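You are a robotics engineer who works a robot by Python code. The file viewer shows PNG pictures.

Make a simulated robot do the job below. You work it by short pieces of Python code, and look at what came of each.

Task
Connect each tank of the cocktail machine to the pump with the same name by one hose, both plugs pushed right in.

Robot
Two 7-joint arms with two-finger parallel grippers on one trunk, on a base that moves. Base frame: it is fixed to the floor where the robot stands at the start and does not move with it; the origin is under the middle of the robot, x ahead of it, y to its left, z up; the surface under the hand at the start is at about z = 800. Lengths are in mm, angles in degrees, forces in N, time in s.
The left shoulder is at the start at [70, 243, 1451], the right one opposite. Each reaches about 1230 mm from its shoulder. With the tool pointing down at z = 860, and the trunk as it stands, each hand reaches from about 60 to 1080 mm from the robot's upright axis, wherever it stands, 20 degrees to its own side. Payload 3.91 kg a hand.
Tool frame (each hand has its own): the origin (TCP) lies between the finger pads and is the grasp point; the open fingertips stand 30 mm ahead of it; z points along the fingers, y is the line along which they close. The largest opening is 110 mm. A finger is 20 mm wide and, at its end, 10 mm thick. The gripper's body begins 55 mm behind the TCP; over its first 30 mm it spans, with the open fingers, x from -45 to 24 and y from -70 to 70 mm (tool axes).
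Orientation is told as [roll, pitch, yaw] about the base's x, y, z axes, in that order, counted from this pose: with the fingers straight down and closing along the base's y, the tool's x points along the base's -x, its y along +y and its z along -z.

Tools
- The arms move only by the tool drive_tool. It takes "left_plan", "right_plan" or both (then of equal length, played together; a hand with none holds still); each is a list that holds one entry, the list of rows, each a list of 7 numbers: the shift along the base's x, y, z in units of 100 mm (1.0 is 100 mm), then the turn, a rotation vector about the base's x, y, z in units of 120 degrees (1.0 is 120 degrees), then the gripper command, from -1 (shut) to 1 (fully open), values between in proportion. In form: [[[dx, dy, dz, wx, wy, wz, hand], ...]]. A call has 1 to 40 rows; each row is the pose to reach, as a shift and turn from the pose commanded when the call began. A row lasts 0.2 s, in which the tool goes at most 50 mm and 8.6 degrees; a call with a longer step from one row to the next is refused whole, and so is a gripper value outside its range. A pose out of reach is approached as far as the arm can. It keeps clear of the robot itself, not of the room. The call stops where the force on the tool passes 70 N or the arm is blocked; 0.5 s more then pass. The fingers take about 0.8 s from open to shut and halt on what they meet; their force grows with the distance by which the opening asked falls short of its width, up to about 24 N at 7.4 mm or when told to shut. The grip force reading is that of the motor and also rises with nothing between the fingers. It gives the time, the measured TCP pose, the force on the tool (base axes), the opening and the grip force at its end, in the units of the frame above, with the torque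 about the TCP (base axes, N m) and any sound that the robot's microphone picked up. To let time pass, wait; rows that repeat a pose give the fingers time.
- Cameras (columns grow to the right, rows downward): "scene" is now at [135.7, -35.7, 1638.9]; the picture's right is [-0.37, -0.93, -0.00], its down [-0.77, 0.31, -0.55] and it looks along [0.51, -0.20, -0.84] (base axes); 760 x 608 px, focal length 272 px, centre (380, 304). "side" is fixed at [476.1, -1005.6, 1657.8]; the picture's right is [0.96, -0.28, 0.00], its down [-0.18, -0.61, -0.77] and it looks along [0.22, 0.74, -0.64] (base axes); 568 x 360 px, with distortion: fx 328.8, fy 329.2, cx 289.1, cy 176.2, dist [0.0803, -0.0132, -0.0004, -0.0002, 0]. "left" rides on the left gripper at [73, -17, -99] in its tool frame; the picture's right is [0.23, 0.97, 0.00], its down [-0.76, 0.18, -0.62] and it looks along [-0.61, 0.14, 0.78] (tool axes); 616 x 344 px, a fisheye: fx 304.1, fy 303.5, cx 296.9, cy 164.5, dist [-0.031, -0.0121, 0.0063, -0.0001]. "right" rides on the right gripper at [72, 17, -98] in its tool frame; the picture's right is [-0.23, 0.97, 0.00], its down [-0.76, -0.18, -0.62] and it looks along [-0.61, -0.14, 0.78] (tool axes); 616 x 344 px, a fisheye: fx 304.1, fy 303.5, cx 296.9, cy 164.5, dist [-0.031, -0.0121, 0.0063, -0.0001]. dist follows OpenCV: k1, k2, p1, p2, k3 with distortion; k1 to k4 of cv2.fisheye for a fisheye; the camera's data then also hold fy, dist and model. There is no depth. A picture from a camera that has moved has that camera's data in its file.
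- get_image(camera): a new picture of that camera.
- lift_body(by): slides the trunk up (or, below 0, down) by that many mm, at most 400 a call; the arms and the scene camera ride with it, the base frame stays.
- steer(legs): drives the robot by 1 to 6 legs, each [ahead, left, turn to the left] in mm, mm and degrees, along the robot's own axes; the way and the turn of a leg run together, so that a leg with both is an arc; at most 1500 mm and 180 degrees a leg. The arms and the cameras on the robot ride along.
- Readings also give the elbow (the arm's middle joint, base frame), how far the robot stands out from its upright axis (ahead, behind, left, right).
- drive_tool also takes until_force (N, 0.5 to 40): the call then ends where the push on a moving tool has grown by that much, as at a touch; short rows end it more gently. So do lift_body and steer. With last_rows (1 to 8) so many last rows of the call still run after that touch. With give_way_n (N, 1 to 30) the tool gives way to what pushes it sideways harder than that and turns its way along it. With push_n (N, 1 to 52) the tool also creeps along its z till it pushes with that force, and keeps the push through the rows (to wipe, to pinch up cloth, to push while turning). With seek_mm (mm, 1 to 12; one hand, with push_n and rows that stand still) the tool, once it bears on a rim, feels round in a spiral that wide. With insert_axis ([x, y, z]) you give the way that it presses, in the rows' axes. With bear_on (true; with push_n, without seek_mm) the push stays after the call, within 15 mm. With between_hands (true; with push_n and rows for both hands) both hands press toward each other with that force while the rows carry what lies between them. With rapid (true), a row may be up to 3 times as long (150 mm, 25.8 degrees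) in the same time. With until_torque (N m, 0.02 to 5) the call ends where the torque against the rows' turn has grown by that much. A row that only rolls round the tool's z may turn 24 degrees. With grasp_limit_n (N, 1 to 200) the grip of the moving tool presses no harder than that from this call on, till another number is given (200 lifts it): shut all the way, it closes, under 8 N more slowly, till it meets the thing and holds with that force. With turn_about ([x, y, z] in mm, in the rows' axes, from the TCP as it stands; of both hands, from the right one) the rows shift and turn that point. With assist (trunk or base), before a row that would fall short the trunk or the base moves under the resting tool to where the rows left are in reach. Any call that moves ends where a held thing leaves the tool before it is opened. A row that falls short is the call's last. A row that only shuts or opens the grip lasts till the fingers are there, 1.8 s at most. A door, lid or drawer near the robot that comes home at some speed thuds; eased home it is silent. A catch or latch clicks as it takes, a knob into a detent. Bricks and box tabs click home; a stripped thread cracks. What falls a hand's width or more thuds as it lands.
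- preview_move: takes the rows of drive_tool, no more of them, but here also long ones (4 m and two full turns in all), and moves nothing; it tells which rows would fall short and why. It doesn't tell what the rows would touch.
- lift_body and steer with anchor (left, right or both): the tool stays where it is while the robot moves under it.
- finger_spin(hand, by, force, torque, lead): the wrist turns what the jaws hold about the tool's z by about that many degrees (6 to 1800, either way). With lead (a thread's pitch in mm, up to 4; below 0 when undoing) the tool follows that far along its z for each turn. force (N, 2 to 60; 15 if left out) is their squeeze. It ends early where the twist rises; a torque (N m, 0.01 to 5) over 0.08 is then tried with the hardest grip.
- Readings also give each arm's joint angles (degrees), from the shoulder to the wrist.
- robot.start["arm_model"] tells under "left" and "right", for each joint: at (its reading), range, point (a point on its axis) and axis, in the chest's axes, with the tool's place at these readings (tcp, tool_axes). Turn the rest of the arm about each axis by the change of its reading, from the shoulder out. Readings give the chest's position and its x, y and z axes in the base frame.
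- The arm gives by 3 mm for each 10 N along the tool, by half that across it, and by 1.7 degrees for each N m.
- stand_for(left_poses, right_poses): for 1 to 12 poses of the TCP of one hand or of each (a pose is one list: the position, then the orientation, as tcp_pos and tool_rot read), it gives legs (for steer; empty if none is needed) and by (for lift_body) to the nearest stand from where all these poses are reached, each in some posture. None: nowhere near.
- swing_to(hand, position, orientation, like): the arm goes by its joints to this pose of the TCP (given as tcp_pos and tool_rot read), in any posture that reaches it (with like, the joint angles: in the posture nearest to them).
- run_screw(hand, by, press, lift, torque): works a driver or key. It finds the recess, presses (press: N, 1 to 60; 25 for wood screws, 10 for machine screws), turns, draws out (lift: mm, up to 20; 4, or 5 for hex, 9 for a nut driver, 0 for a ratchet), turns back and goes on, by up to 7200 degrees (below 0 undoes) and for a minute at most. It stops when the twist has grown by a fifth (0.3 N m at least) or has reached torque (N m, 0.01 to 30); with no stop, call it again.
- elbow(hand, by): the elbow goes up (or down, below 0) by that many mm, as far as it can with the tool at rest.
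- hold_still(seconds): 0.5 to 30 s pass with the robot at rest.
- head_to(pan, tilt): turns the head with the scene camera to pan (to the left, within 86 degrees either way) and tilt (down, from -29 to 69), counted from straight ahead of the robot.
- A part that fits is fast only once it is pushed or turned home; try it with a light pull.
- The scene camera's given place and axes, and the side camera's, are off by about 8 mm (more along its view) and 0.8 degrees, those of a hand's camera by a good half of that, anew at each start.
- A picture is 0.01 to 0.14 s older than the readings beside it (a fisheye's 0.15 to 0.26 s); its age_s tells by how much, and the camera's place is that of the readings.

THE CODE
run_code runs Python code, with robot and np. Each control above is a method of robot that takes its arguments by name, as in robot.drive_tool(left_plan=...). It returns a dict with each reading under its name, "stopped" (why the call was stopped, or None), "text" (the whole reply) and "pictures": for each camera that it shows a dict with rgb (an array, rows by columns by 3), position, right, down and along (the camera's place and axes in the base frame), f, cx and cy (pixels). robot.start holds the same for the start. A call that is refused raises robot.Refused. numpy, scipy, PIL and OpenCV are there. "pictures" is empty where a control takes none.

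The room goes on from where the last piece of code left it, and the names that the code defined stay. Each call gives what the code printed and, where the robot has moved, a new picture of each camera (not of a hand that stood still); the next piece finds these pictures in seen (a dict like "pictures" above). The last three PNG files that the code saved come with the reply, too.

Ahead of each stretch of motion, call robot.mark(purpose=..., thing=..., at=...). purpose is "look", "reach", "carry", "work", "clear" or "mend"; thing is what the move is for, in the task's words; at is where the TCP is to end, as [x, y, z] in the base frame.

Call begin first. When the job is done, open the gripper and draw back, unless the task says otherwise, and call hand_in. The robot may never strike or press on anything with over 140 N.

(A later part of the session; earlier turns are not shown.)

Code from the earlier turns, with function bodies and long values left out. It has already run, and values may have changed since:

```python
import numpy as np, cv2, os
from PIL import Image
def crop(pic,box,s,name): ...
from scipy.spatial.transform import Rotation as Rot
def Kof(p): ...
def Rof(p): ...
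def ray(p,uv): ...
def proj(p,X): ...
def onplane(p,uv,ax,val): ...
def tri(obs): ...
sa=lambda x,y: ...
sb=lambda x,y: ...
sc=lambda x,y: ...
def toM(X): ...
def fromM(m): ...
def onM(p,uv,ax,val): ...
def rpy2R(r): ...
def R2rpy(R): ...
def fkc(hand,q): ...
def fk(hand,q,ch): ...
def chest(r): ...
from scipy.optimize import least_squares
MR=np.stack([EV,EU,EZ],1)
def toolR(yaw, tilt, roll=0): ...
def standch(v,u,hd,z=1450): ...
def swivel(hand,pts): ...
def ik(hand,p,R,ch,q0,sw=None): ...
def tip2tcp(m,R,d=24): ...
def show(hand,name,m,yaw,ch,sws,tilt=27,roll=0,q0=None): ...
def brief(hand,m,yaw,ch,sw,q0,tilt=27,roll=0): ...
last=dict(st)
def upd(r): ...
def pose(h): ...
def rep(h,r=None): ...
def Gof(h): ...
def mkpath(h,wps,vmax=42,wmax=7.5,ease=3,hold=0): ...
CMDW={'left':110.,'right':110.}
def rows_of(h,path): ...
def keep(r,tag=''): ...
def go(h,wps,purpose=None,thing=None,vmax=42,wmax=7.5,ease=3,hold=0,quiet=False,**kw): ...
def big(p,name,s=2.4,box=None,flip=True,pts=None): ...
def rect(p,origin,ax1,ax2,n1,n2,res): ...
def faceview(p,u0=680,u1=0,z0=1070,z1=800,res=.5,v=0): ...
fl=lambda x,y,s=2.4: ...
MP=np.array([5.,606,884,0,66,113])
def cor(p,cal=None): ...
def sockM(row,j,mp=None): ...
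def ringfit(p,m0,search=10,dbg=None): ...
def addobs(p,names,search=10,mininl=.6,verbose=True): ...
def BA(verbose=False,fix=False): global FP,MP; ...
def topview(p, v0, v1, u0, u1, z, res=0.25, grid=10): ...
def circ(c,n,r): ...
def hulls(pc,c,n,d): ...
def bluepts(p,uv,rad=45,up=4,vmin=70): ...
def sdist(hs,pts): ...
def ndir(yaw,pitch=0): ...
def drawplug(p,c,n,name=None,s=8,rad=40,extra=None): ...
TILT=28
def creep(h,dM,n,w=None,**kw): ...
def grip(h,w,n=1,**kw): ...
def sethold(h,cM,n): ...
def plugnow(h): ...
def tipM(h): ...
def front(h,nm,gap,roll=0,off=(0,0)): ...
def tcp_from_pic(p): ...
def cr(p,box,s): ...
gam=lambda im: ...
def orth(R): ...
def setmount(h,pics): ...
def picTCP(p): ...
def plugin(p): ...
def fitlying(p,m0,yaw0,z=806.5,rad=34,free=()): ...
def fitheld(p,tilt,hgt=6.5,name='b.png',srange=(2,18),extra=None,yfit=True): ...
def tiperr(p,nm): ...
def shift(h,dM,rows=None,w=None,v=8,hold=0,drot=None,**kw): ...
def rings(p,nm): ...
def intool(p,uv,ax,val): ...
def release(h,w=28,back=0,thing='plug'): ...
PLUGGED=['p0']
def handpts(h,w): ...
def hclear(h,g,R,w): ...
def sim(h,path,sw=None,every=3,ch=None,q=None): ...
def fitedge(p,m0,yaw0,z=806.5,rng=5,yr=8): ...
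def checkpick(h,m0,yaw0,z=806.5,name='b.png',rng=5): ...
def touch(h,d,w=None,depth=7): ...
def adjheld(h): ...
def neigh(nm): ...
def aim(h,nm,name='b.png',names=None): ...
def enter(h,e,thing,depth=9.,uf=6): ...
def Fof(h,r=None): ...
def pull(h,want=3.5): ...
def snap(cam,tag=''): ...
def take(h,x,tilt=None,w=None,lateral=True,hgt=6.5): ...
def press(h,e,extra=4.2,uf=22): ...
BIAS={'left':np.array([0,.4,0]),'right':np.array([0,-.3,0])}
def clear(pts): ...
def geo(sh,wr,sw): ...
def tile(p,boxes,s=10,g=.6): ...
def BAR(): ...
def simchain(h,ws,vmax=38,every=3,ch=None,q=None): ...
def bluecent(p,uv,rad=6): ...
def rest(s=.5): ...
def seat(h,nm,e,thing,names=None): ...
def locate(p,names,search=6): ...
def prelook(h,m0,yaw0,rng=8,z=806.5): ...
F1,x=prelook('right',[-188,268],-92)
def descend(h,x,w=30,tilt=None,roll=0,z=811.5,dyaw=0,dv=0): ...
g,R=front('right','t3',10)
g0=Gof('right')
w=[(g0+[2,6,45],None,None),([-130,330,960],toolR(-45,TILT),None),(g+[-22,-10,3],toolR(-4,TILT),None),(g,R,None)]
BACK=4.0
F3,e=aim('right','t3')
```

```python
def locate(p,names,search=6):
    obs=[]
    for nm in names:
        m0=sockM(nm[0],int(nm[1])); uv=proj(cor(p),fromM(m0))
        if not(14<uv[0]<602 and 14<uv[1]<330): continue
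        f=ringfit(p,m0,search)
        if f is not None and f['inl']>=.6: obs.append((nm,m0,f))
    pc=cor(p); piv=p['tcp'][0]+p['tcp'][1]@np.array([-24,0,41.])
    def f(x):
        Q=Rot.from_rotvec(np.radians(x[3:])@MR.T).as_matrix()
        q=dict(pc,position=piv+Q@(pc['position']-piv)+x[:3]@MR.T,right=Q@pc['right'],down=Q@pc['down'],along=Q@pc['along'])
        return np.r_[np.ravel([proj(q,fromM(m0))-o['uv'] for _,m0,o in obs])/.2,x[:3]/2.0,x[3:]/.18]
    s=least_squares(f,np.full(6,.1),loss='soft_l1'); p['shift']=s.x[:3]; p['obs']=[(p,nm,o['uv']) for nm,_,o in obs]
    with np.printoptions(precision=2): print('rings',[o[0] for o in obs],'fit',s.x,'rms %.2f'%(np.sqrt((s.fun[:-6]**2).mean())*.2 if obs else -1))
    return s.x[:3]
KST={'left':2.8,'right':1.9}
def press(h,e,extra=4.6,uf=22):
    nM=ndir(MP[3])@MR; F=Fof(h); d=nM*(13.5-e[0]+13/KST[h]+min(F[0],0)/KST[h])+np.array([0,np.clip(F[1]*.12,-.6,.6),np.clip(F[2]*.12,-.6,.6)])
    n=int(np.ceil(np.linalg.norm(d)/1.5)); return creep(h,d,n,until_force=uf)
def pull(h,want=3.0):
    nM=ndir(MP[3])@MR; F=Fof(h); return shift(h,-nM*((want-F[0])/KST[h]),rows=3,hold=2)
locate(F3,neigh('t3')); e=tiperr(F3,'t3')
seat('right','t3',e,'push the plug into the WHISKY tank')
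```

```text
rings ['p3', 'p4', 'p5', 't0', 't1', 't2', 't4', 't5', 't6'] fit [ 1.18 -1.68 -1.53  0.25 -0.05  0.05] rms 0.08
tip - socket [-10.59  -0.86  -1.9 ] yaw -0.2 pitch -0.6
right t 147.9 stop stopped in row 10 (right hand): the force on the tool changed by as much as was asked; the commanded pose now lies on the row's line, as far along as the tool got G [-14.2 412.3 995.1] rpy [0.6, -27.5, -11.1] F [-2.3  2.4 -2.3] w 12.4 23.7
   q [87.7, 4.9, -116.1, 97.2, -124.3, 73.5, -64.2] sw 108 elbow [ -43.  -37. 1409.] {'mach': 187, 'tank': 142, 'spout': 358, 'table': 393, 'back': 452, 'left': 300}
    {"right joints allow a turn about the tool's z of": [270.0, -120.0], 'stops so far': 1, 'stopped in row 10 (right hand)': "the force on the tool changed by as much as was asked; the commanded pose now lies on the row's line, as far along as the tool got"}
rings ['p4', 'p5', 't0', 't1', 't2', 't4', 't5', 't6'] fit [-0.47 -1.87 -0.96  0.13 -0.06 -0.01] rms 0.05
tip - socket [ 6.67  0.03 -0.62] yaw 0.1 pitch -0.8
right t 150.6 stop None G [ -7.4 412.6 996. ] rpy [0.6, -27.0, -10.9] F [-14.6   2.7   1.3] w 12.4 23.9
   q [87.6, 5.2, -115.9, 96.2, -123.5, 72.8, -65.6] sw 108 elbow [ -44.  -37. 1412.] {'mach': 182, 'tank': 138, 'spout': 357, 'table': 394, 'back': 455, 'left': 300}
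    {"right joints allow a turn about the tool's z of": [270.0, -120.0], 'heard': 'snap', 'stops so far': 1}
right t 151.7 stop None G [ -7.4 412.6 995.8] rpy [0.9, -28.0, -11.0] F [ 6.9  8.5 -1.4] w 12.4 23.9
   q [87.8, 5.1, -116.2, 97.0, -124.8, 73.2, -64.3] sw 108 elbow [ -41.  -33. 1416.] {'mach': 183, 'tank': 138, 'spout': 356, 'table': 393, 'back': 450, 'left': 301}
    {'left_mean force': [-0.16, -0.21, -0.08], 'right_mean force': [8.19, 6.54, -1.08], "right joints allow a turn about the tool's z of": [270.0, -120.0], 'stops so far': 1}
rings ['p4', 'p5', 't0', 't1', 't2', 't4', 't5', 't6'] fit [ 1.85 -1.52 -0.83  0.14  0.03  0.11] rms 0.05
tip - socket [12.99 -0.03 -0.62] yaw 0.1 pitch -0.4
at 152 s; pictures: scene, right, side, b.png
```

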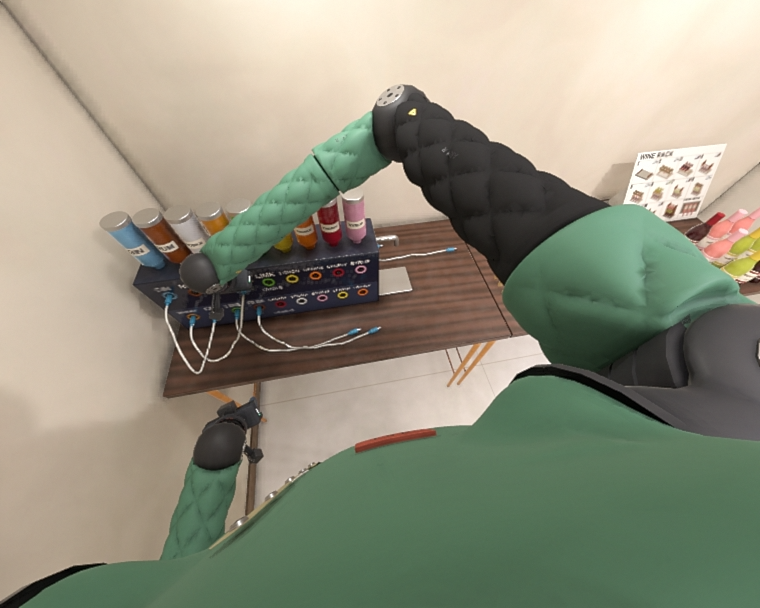

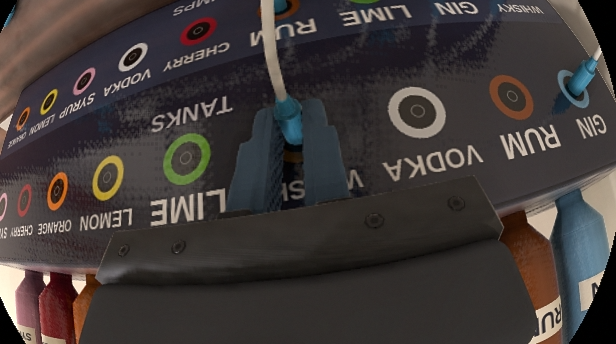

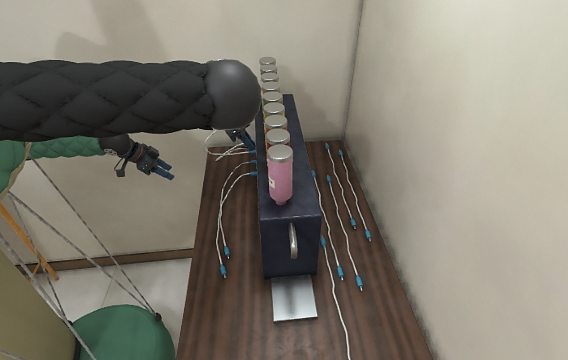

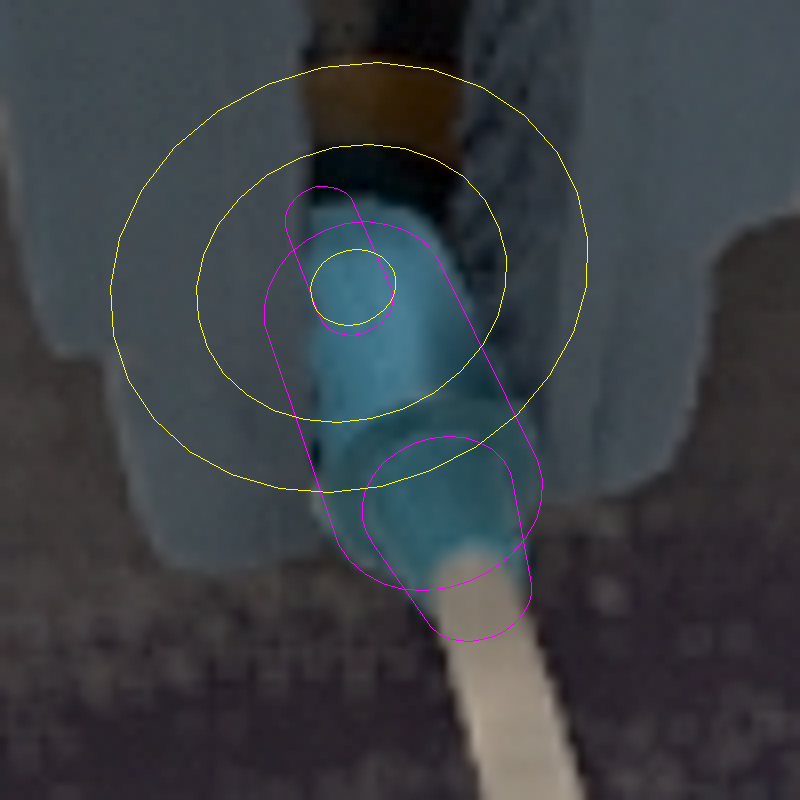

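```python
KST['right']=2.3
def release(h,w=28,back=None,thing='plug'):
    p,R=pose(h); robot.mark(purpose='clear',thing=thing,at=p.round(1).tolist()); F=Fof(h)
    d=np.array([np.clip(F[0]/3,0,3),np.clip(F[1]/7,-1,1),np.clip(F[2]/5,-1,1)])@MR.T/100
    r=upd(robot.drive_tool(**{h+'_plan':[[[*d.tolist(),0,0,0,w/55-1]]]})); CMDW[h]=w; rep(h); return r
release('right',28,thing='WHISKY tank plug'); PLUGGED.append('t3')
def over(v0=-260,v1=60,u0=-420,u1=730,res=.78,name='a.png'):
    s=snap('scene'); Image.fromarray(topview(s,v0,v1,u0,u1,806,res=res,grid=50)).save(name); return s
s1=over(-240,40,-100,400,res=.35)
```

```text
right t 152.6 stop None G [ -7.6 413.  994.9] rpy [0.2, -27.8, -11.2] F [ 0.1 -0.2  0.7] w 28.4 0.0
   q [87.7, 4.7, -116.1, 96.4, -124.2, 73.7, -64.5] sw 108 elbow [ -43.  -34. 1413.] {'mach': 182, 'tank': 138, 'spout': 358, 'table': 392, 'back': 452, 'left': 297}
at 153 s; pictures: scene, right, side, a.png
```

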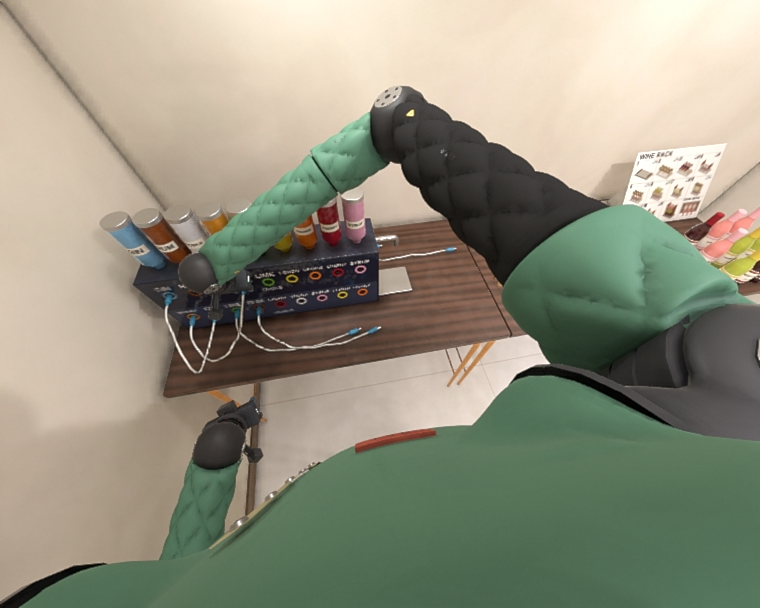

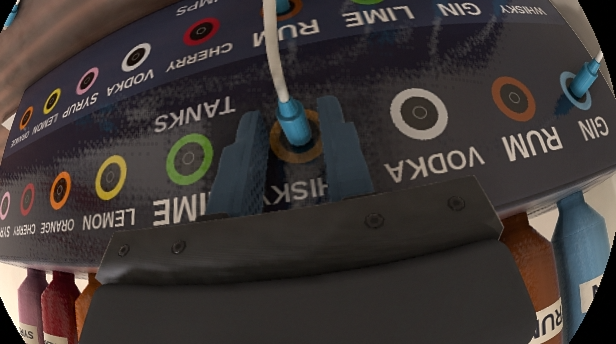

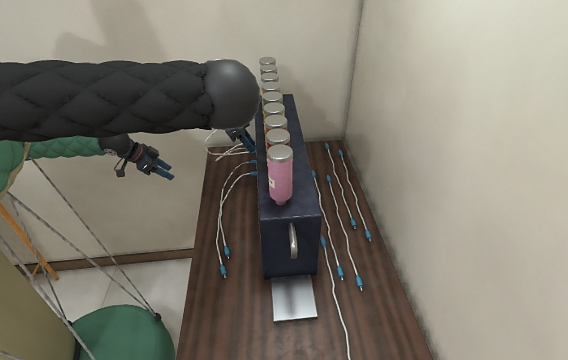

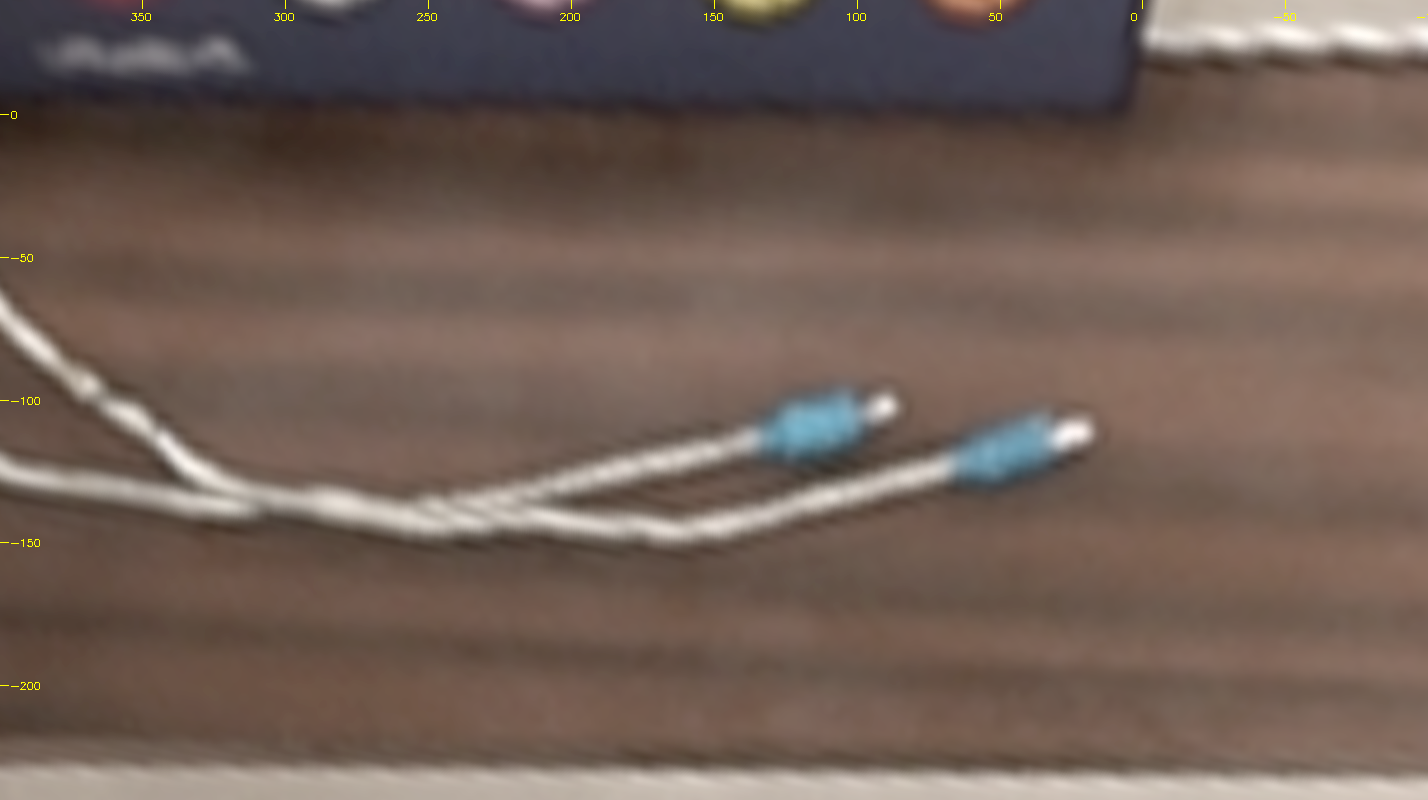

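```python
def prepose(m,yaw,w=32,tilt=None,roll=0):
    n=ndir(yaw)@MR; tg=np.array([m[0],m[1],811.5])-n*BACK
    return (tg-n*24+[0,0,52],toolR(yaw,TILT if tilt is None else tilt,roll),w)
g0=Gof('right')
w=[(g0+[-24,0,38],None,None),([-95,240,990],toolR(-35,TILT-2),32),prepose([-117,46],-76)]
simchain('right',[w],every=3)
r=go('right',w,'reach','RUM hose, free plug',vmax=40)
F4,x=prelook('right',[-117,46],-76)
```

```text
rows 15
0 [-11, 413, 1001] [88, 5, -116, 97, -123, 74, -65] e0 sw 108 [-46, -27, 1417] arm m178 t133 sp356 tb393 b449 L301 hand m7 t35 pl5
3 [-61, 371, 1024] [89, 7, -115, 106, -122, 81, -54] e0 sw 107 [-42, -50, 1429] arm m228 t167 sp367 tb417 b445 L330 hand m53 pl33
6 [-89, 267, 999] [86, 15, -116, 113, -120, 88, -35] e0 sw 105 [-40, -119, 1403] arm m223 t159 sp329 tb394 b443 L401 hand 
9 [-110, 174, 954] [82, 22, -117, 116, -119, 92, -18] e0 sw 103 [-51, -186, 1363] arm m197 t148 sp283 tb349 b454 L467 hand 
12 [-122, 93, 884] [75, 28, -118, 113, -119, 92, -3] e0 sw 102 [-73, -245, 1313] arm m157 t159 sp231 tb277 b476 L527 hand 
14 [-124, 73, 864] [74, 29, -118, 112, -119, 91, 0] e0 sw 102 [-81, -258, 1300] arm m146 t160 sp218 tb255 b484 L543 hand z56
right t 156.4 stop None G [-124.8   72.9  865. ] rpy [-0.1, -28.0, -85.7] F [ 0.7 -0.3  0.3] w 32.3 0.1
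   q [73.8, 28.9, -118.2, 112.1, -119.7, 92.0, 0.0] sw 101 elbow [ -80. -264. 1297.] {'mach': 157, 'tank': 168, 'spout': 228, 'table': 262, 'back': 487, 'left': 541}
    {"right joints allow a turn about the tool's z of": [190.0, -180.0], 'stops so far': 1}
plug [-115.4   44.5  -75.9] score 2.12
at 157 s; pictures: scene, right, side, b.png, a.png
```

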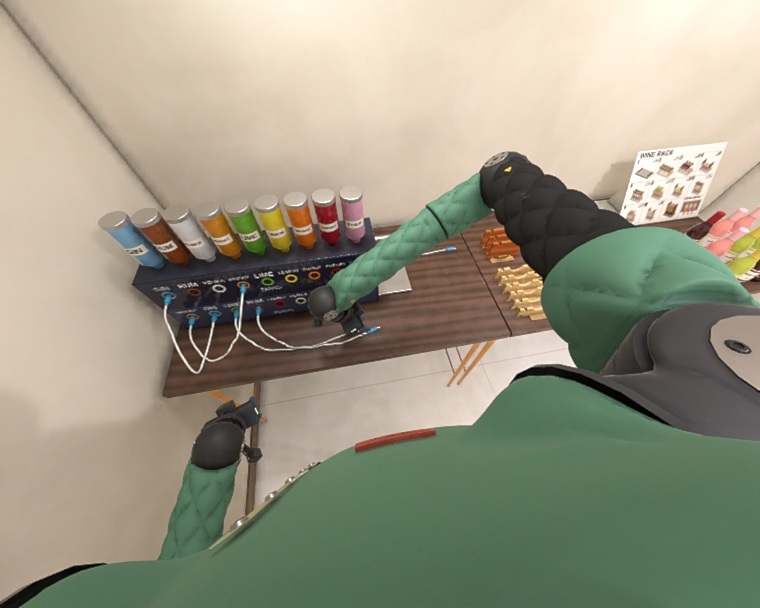

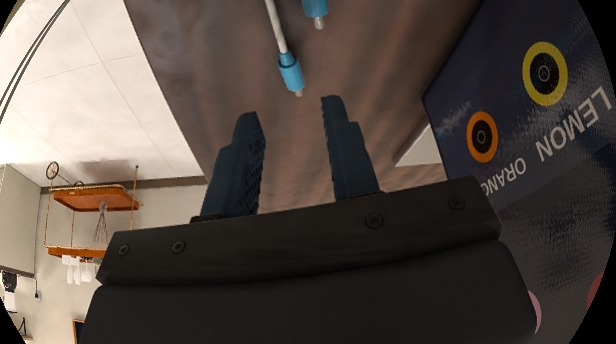

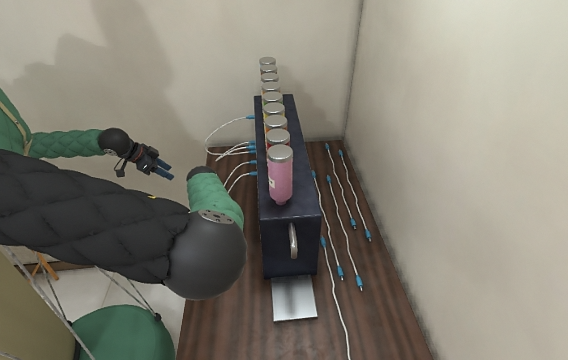

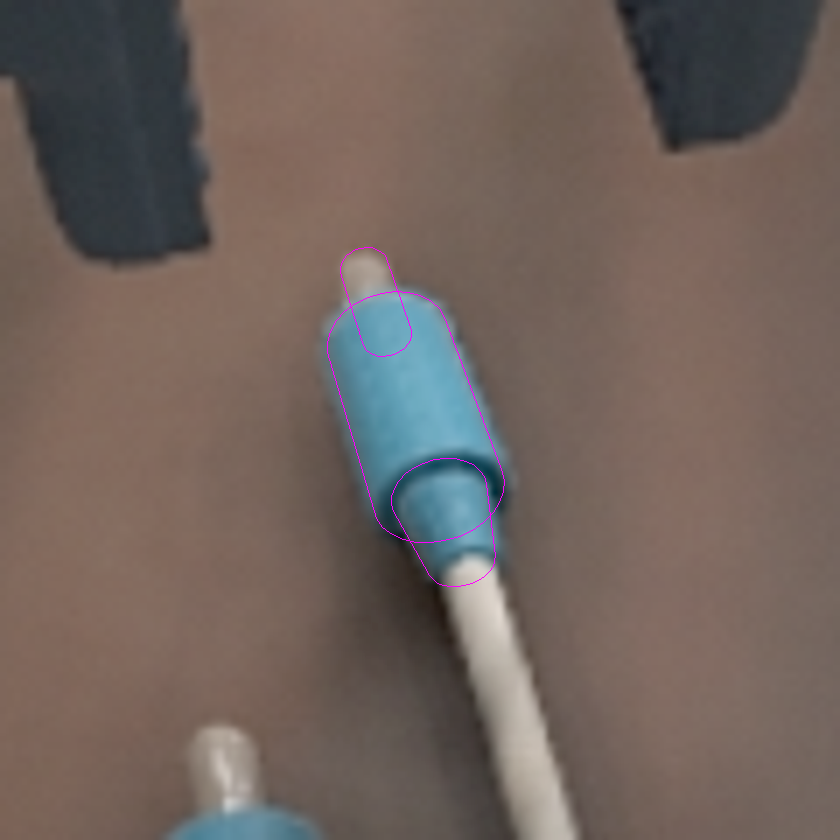

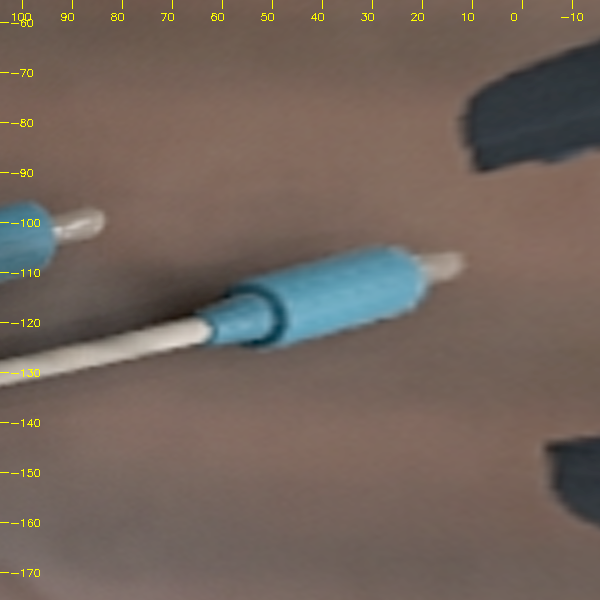

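```python
descend('right',x); F5=take('right',x)
g,R=front('right','t1',10); g0=Gof('right')
w=[(g0+[0,6,45],None,None),([-125,200,1010],toolR(-42,TILT),None),([-120,420,1055],toolR(-10,TILT),None),(g+[-24,-8,8],R,None),(g,R,None)]
simchain('right',[w],every=3)
```

```text
plug [-115.2   44.1  -75.4] score 1.73
needed shift [-0.2 -3.4  0. ] along 3.2 yaw diff 0.2 G [-115.4   49.   810.9]
right t 160.0 stop stopped in row 5 (right hand): the force on the tool changed by as much as was asked; the commanded pose now lies on the row's line, as far along as the tool got G [-118.3   46.6  807.8] rpy [-0.2, -28.0, -85.6] F [-0.5 -0.7  1.1] w 30.5 0.1
   q [70.6, 29.7, -120.4, 107.9, -123.5, 88.0, -1.8] sw 103 elbow [ -92. -274. 1268.] {'mach': 143, 'tank': 172, 'spout': 208, 'table': 205, 'back': 499, 'left': 567}
right t 160.6 stop None G [-118.7   46.7  807.3] rpy [-0.3, -28.1, -85.5] F [0.  0.9 1.6] w 12.5 24.0
   q [70.6, 29.7, -120.3, 107.8, -123.5, 88.0, -1.9] sw 103 elbow [ -89. -274. 1271.] {'mach': 142, 'tank': 171, 'spout': 207, 'table': 205, 'back': 499, 'left': 566}
    {'left_mean force': [0.12, -0.11, -0.01], 'right_mean force': [-0.16, 0.08, 1.04], "right joints allow a turn about the tool's z of": [210.0, -180.0], 'stops so far': 1}
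held s 10.0 dy -1.0 score 8.49 [-1.9 -1.  29. ]
rows 20
0 [-116, 50, 816] [71, 30, -120, 108, -123, 88, -2] e0 sw 103 [-92, -272, 1276] arm m133 t161 sp199 tb207 b495 L566 hand z8
3 [-118, 80, 908] [77, 30, -117, 115, -118, 94, -4] e0 sw 102 [-75, -264, 1325] arm m159 t159 sp237 tb299 b478 L538 hand 
6 [-124, 160, 988] [83, 23, -116, 120, -118, 96, -16] e0 sw 102 [-51, -200, 1377] arm m227 t164 sp305 tb380 b454 L476 hand 
9 [-124, 267, 1032] [87, 14, -114, 117, -119, 93, -30] e0 sw 103 [-40, -111, 1411] arm m271 t182 sp353 tb423 b443 L397 hand 
12 [-122, 381, 1053] [89, 4, -112, 110, -119, 89, -45] e0 sw 104 [-47, -24, 1429] arm m291 t200 sp390 tb445 b450 L309 hand 
15 [-99, 490, 1036] [88, -4, -112, 97, -120, 83, -57] e0 sw 105 [-66, 53, 1416] arm m265 t194 sp402 tb427 b469 L218 hand 
18 [-35, 551, 997] [85, -9, -113, 82, -120, 76, -68] e0 sw 105 [-84, 94, 1386] arm m193 t158 sp391 tb389 b487 L163 hand m33 pl53
19 [-28, 552, 995] [85, -9, -113, 81, -120, 75, -69] e0 sw 105 [-85, 95, 1384] arm m186 t154 sp390 tb387 b488 L161 hand m26 t54 pl50
at 161 s; pictures: scene, right, side, a.png, b.png
```

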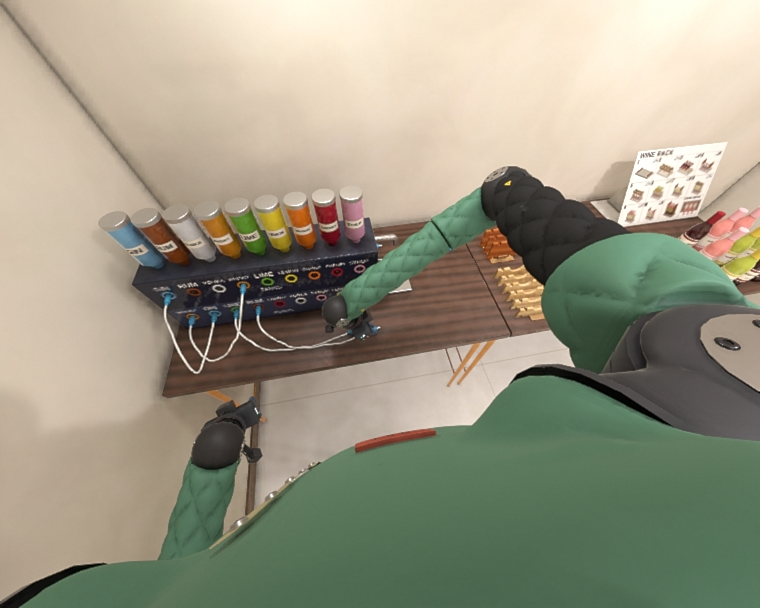

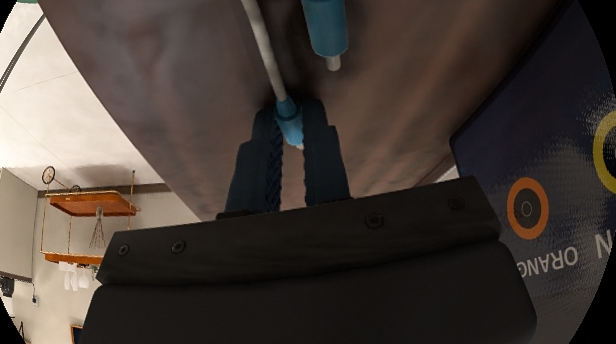

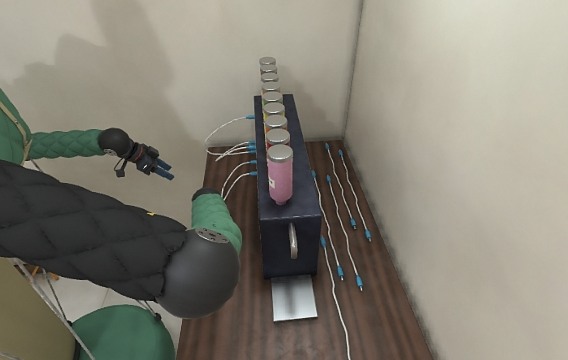

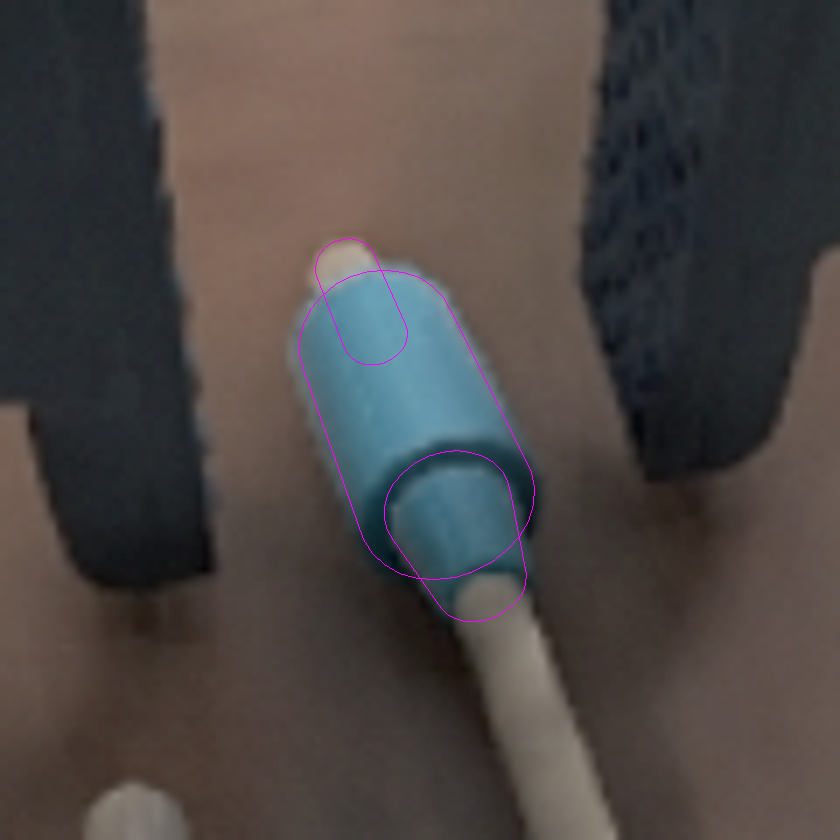

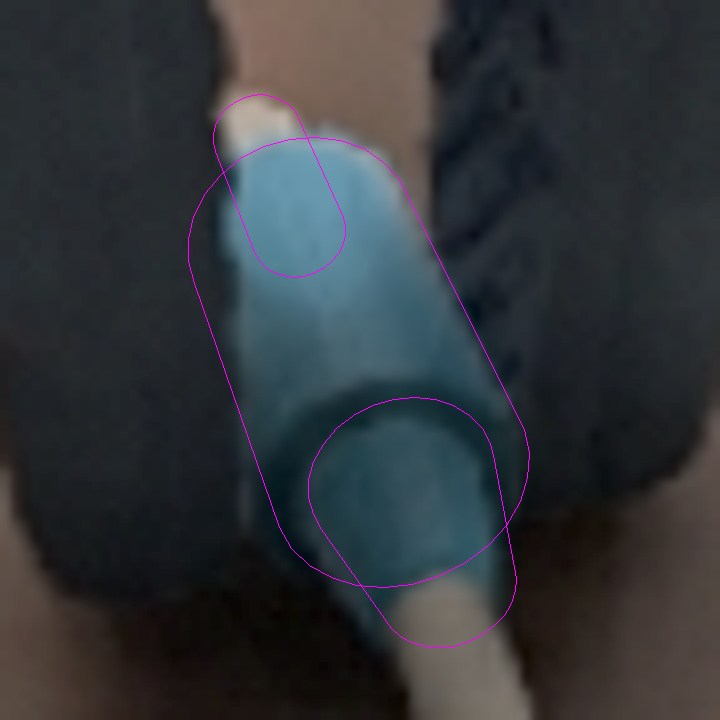

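```python
BACK=4.8
r=go('right',w,'carry','RUM hose to the RUM tank',vmax=34); rest(.8)
F6,e=aim('right','t1')
```

```text
right t 166.2 stop None G [-30.1 549.3 995.1] rpy [0.1, -28.0, -11.2] F [ 0.2  0.5 -0.9] w 12.5 23.9
   q [84.9, -8.5, -113.0, 81.5, -120.5, 75.6, -67.8] sw 105 elbow [ -81.   89. 1383.] {'mach': 198, 'tank': 163, 'spout': 396, 'table': 392, 'back': 489, 'left': 161}
    {"right joints allow a turn about the tool's z of": [270.0, -110.0], 'stops so far': 1}
rings ['p1', 'p2', 'p3', 't0', 't2', 't3', 't4'] fit [ 1.47 -1.32 -1.43  0.11 -0.08 -0.04] rms 0.04
tip - socket [-10.82  -3.88  -1.26] yaw -0.2 pitch -0.2
at 167 s; pictures: scene, right, side, b.png
```

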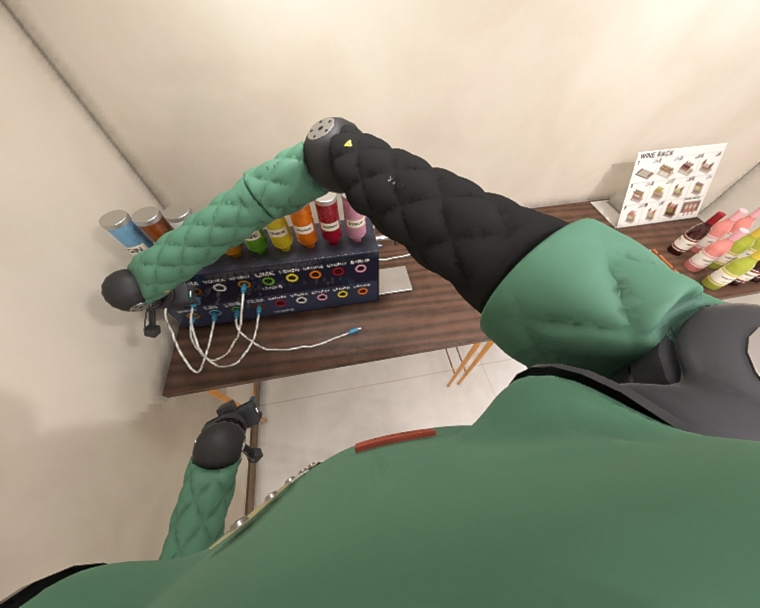

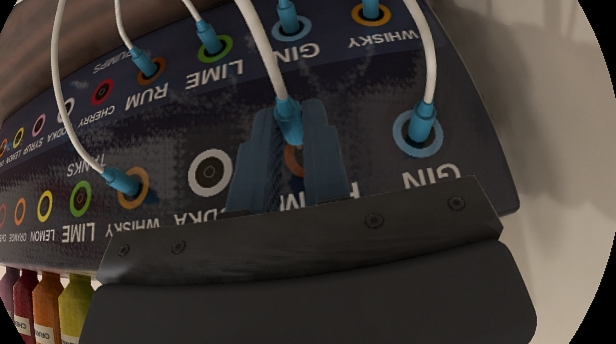

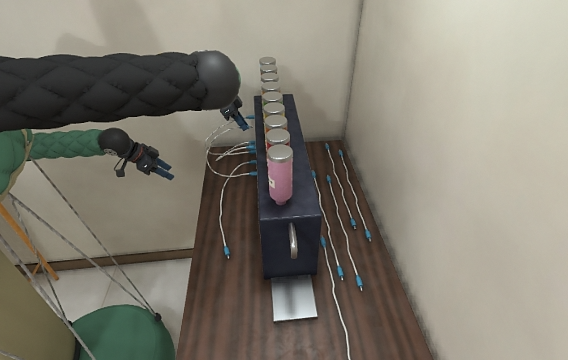

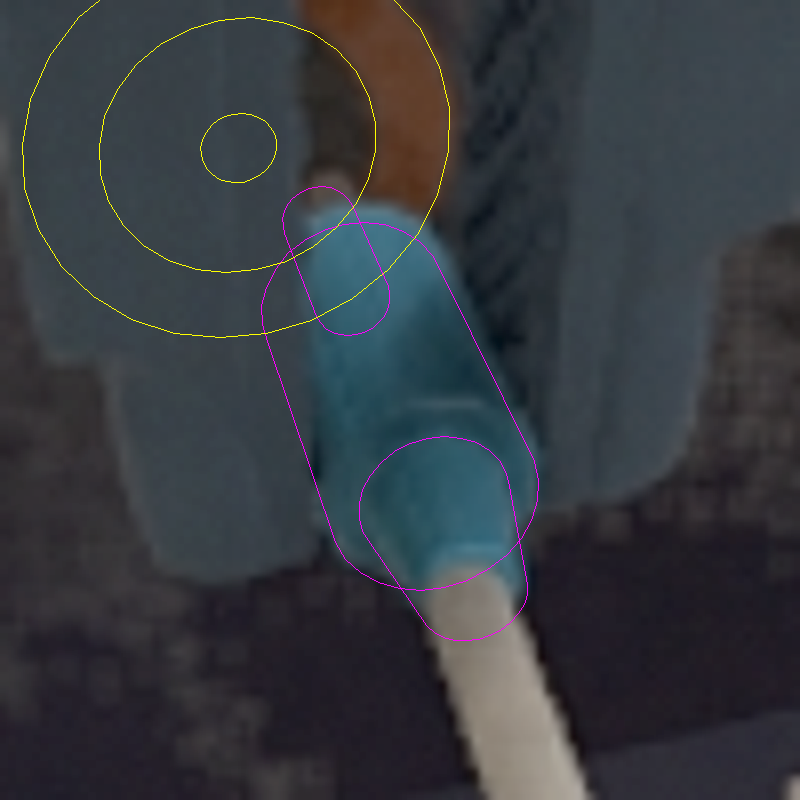

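```python
BIAS['right']=np.array([0,.3,-.35])
ok=seat('right','t1',e,'push the plug into the RUM tank')
```

```text
right t 169.4 stop None G [-15.7 552.9 995.1] rpy [0.3, -27.7, -11.1] F [-4.2  0.8 -1.2] w 12.5 24.2
   q [84.8, -8.6, -112.8, 79.3, -119.8, 74.6, -69.9] sw 105 elbow [ -79.   87. 1385.] {'mach': 187, 'tank': 152, 'spout': 395, 'table': 393, 'back': 490, 'left': 158}
    {"right joints allow a turn about the tool's z of": [270.0, -110.0], 'stops so far': 1}
rings ['p1', 'p2', 'p3', 't0', 't2', 't3', 't4'] fit [ 0.2  -1.75 -1.61  0.14  0.   -0.05] rms 0.05
tip - socket [ 4.83  0.33 -0.86] yaw -0.2 pitch -0.4
right t 171.9 stop None G [ -6.5 553.3 995.7] rpy [0.4, -27.6, -11.1] F [-12.4  -2.5   1.7] w 12.5 24.2
   q [84.7, -8.5, -112.7, 78.3, -119.6, 73.8, -70.9] sw 105 elbow [ -82.   88. 1386.] {'mach': 181, 'tank': 147, 'spout': 394, 'table': 392, 'back': 491, 'left': 159}
    {"right joints allow a turn about the tool's z of": [270.0, -100.0], 'heard': 'snap', 'stops so far': 1}
right t 173.0 stop None G [ -6.4 553.2 995.4] rpy [0.5, -28.3, -11.1] F [4.9 1.6 0.1] w 12.5 23.7
   q [84.9, -8.5, -112.9, 78.9, -120.4, 74.0, -70.0] sw 105 elbow [ -81.   89. 1384.] {'mach': 181, 'tank': 146, 'spout': 393, 'table': 391, 'back': 488, 'left': 158}
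    {'left_mean force': [0.26, -0.02, -0.43], 'right_mean force': [4.37, 0.53, -0.29], "right joints allow a turn about the tool's z of": [270.0, -110.0], 'stops so far': 1}
rings ['p2', 'p3', 't0', 't2', 't3', 't4'] fit [ 0.56 -1.71 -2.9   0.11  0.09  0.01] rms 0.03
tip - socket [13.97  0.1  -0.83] yaw -0.1 pitch 0.2
at 173 s; pictures: scene, right, side, b.png
```

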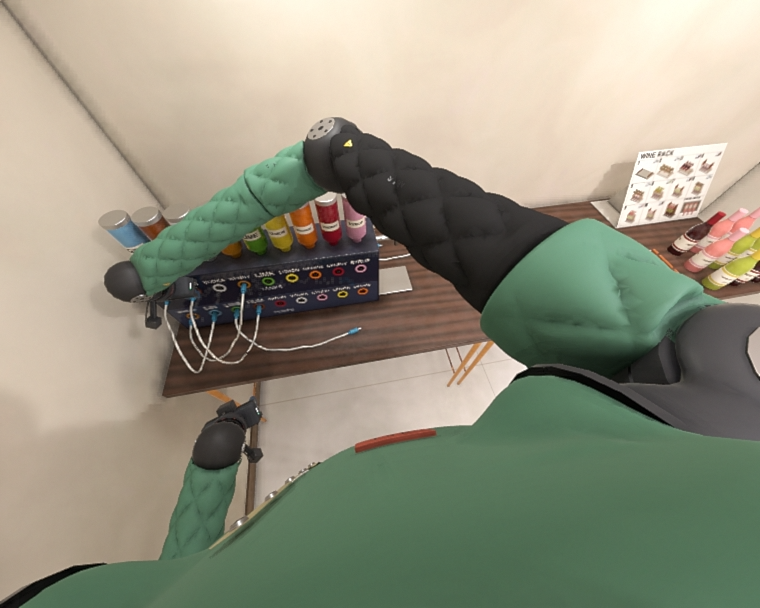

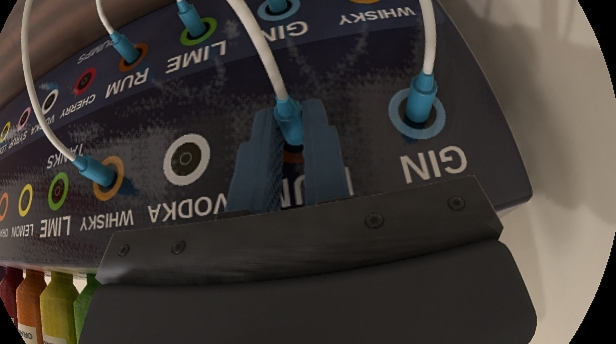

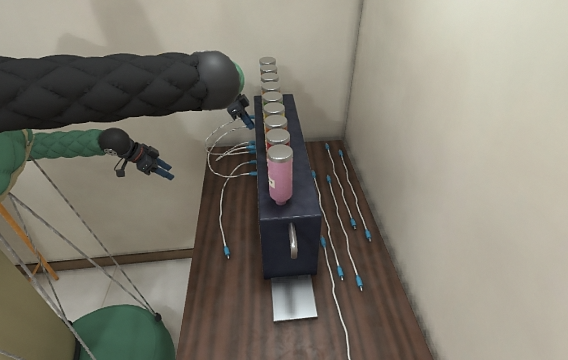

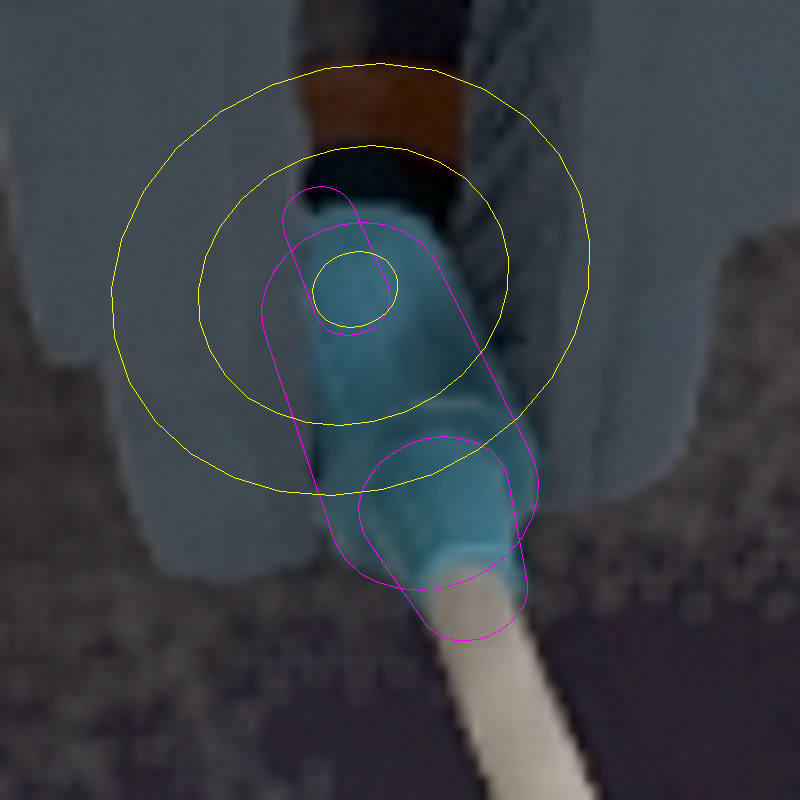

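```python
import inspect
release('right',28,thing='RUM tank plug'); PLUGGED.append('t1')
s=over(-260,420,-520,730,res=1.0)
print(Gof('right'), last['right_joint angles'])
```

```text
right t 173.8 stop None G [ -5.7 553.1 996. ] rpy [0.4, -28.3, -11.0] F [-0.1  0.6  1. ] w 27.9 0.0
   q [84.9, -8.6, -112.9, 78.7, -120.3, 74.0, -70.2] sw 105 elbow [ -80.   90. 1384.] {'mach': 183, 'tank': 148, 'spout': 396, 'table': 393, 'back': 490, 'left': 157}
[ -5.7 553.1 996. ] [84.9, -8.6, -112.9, 78.7, -120.3, 74.0, -70.2]
at 174 s; pictures: scene, right, side, a.png
```

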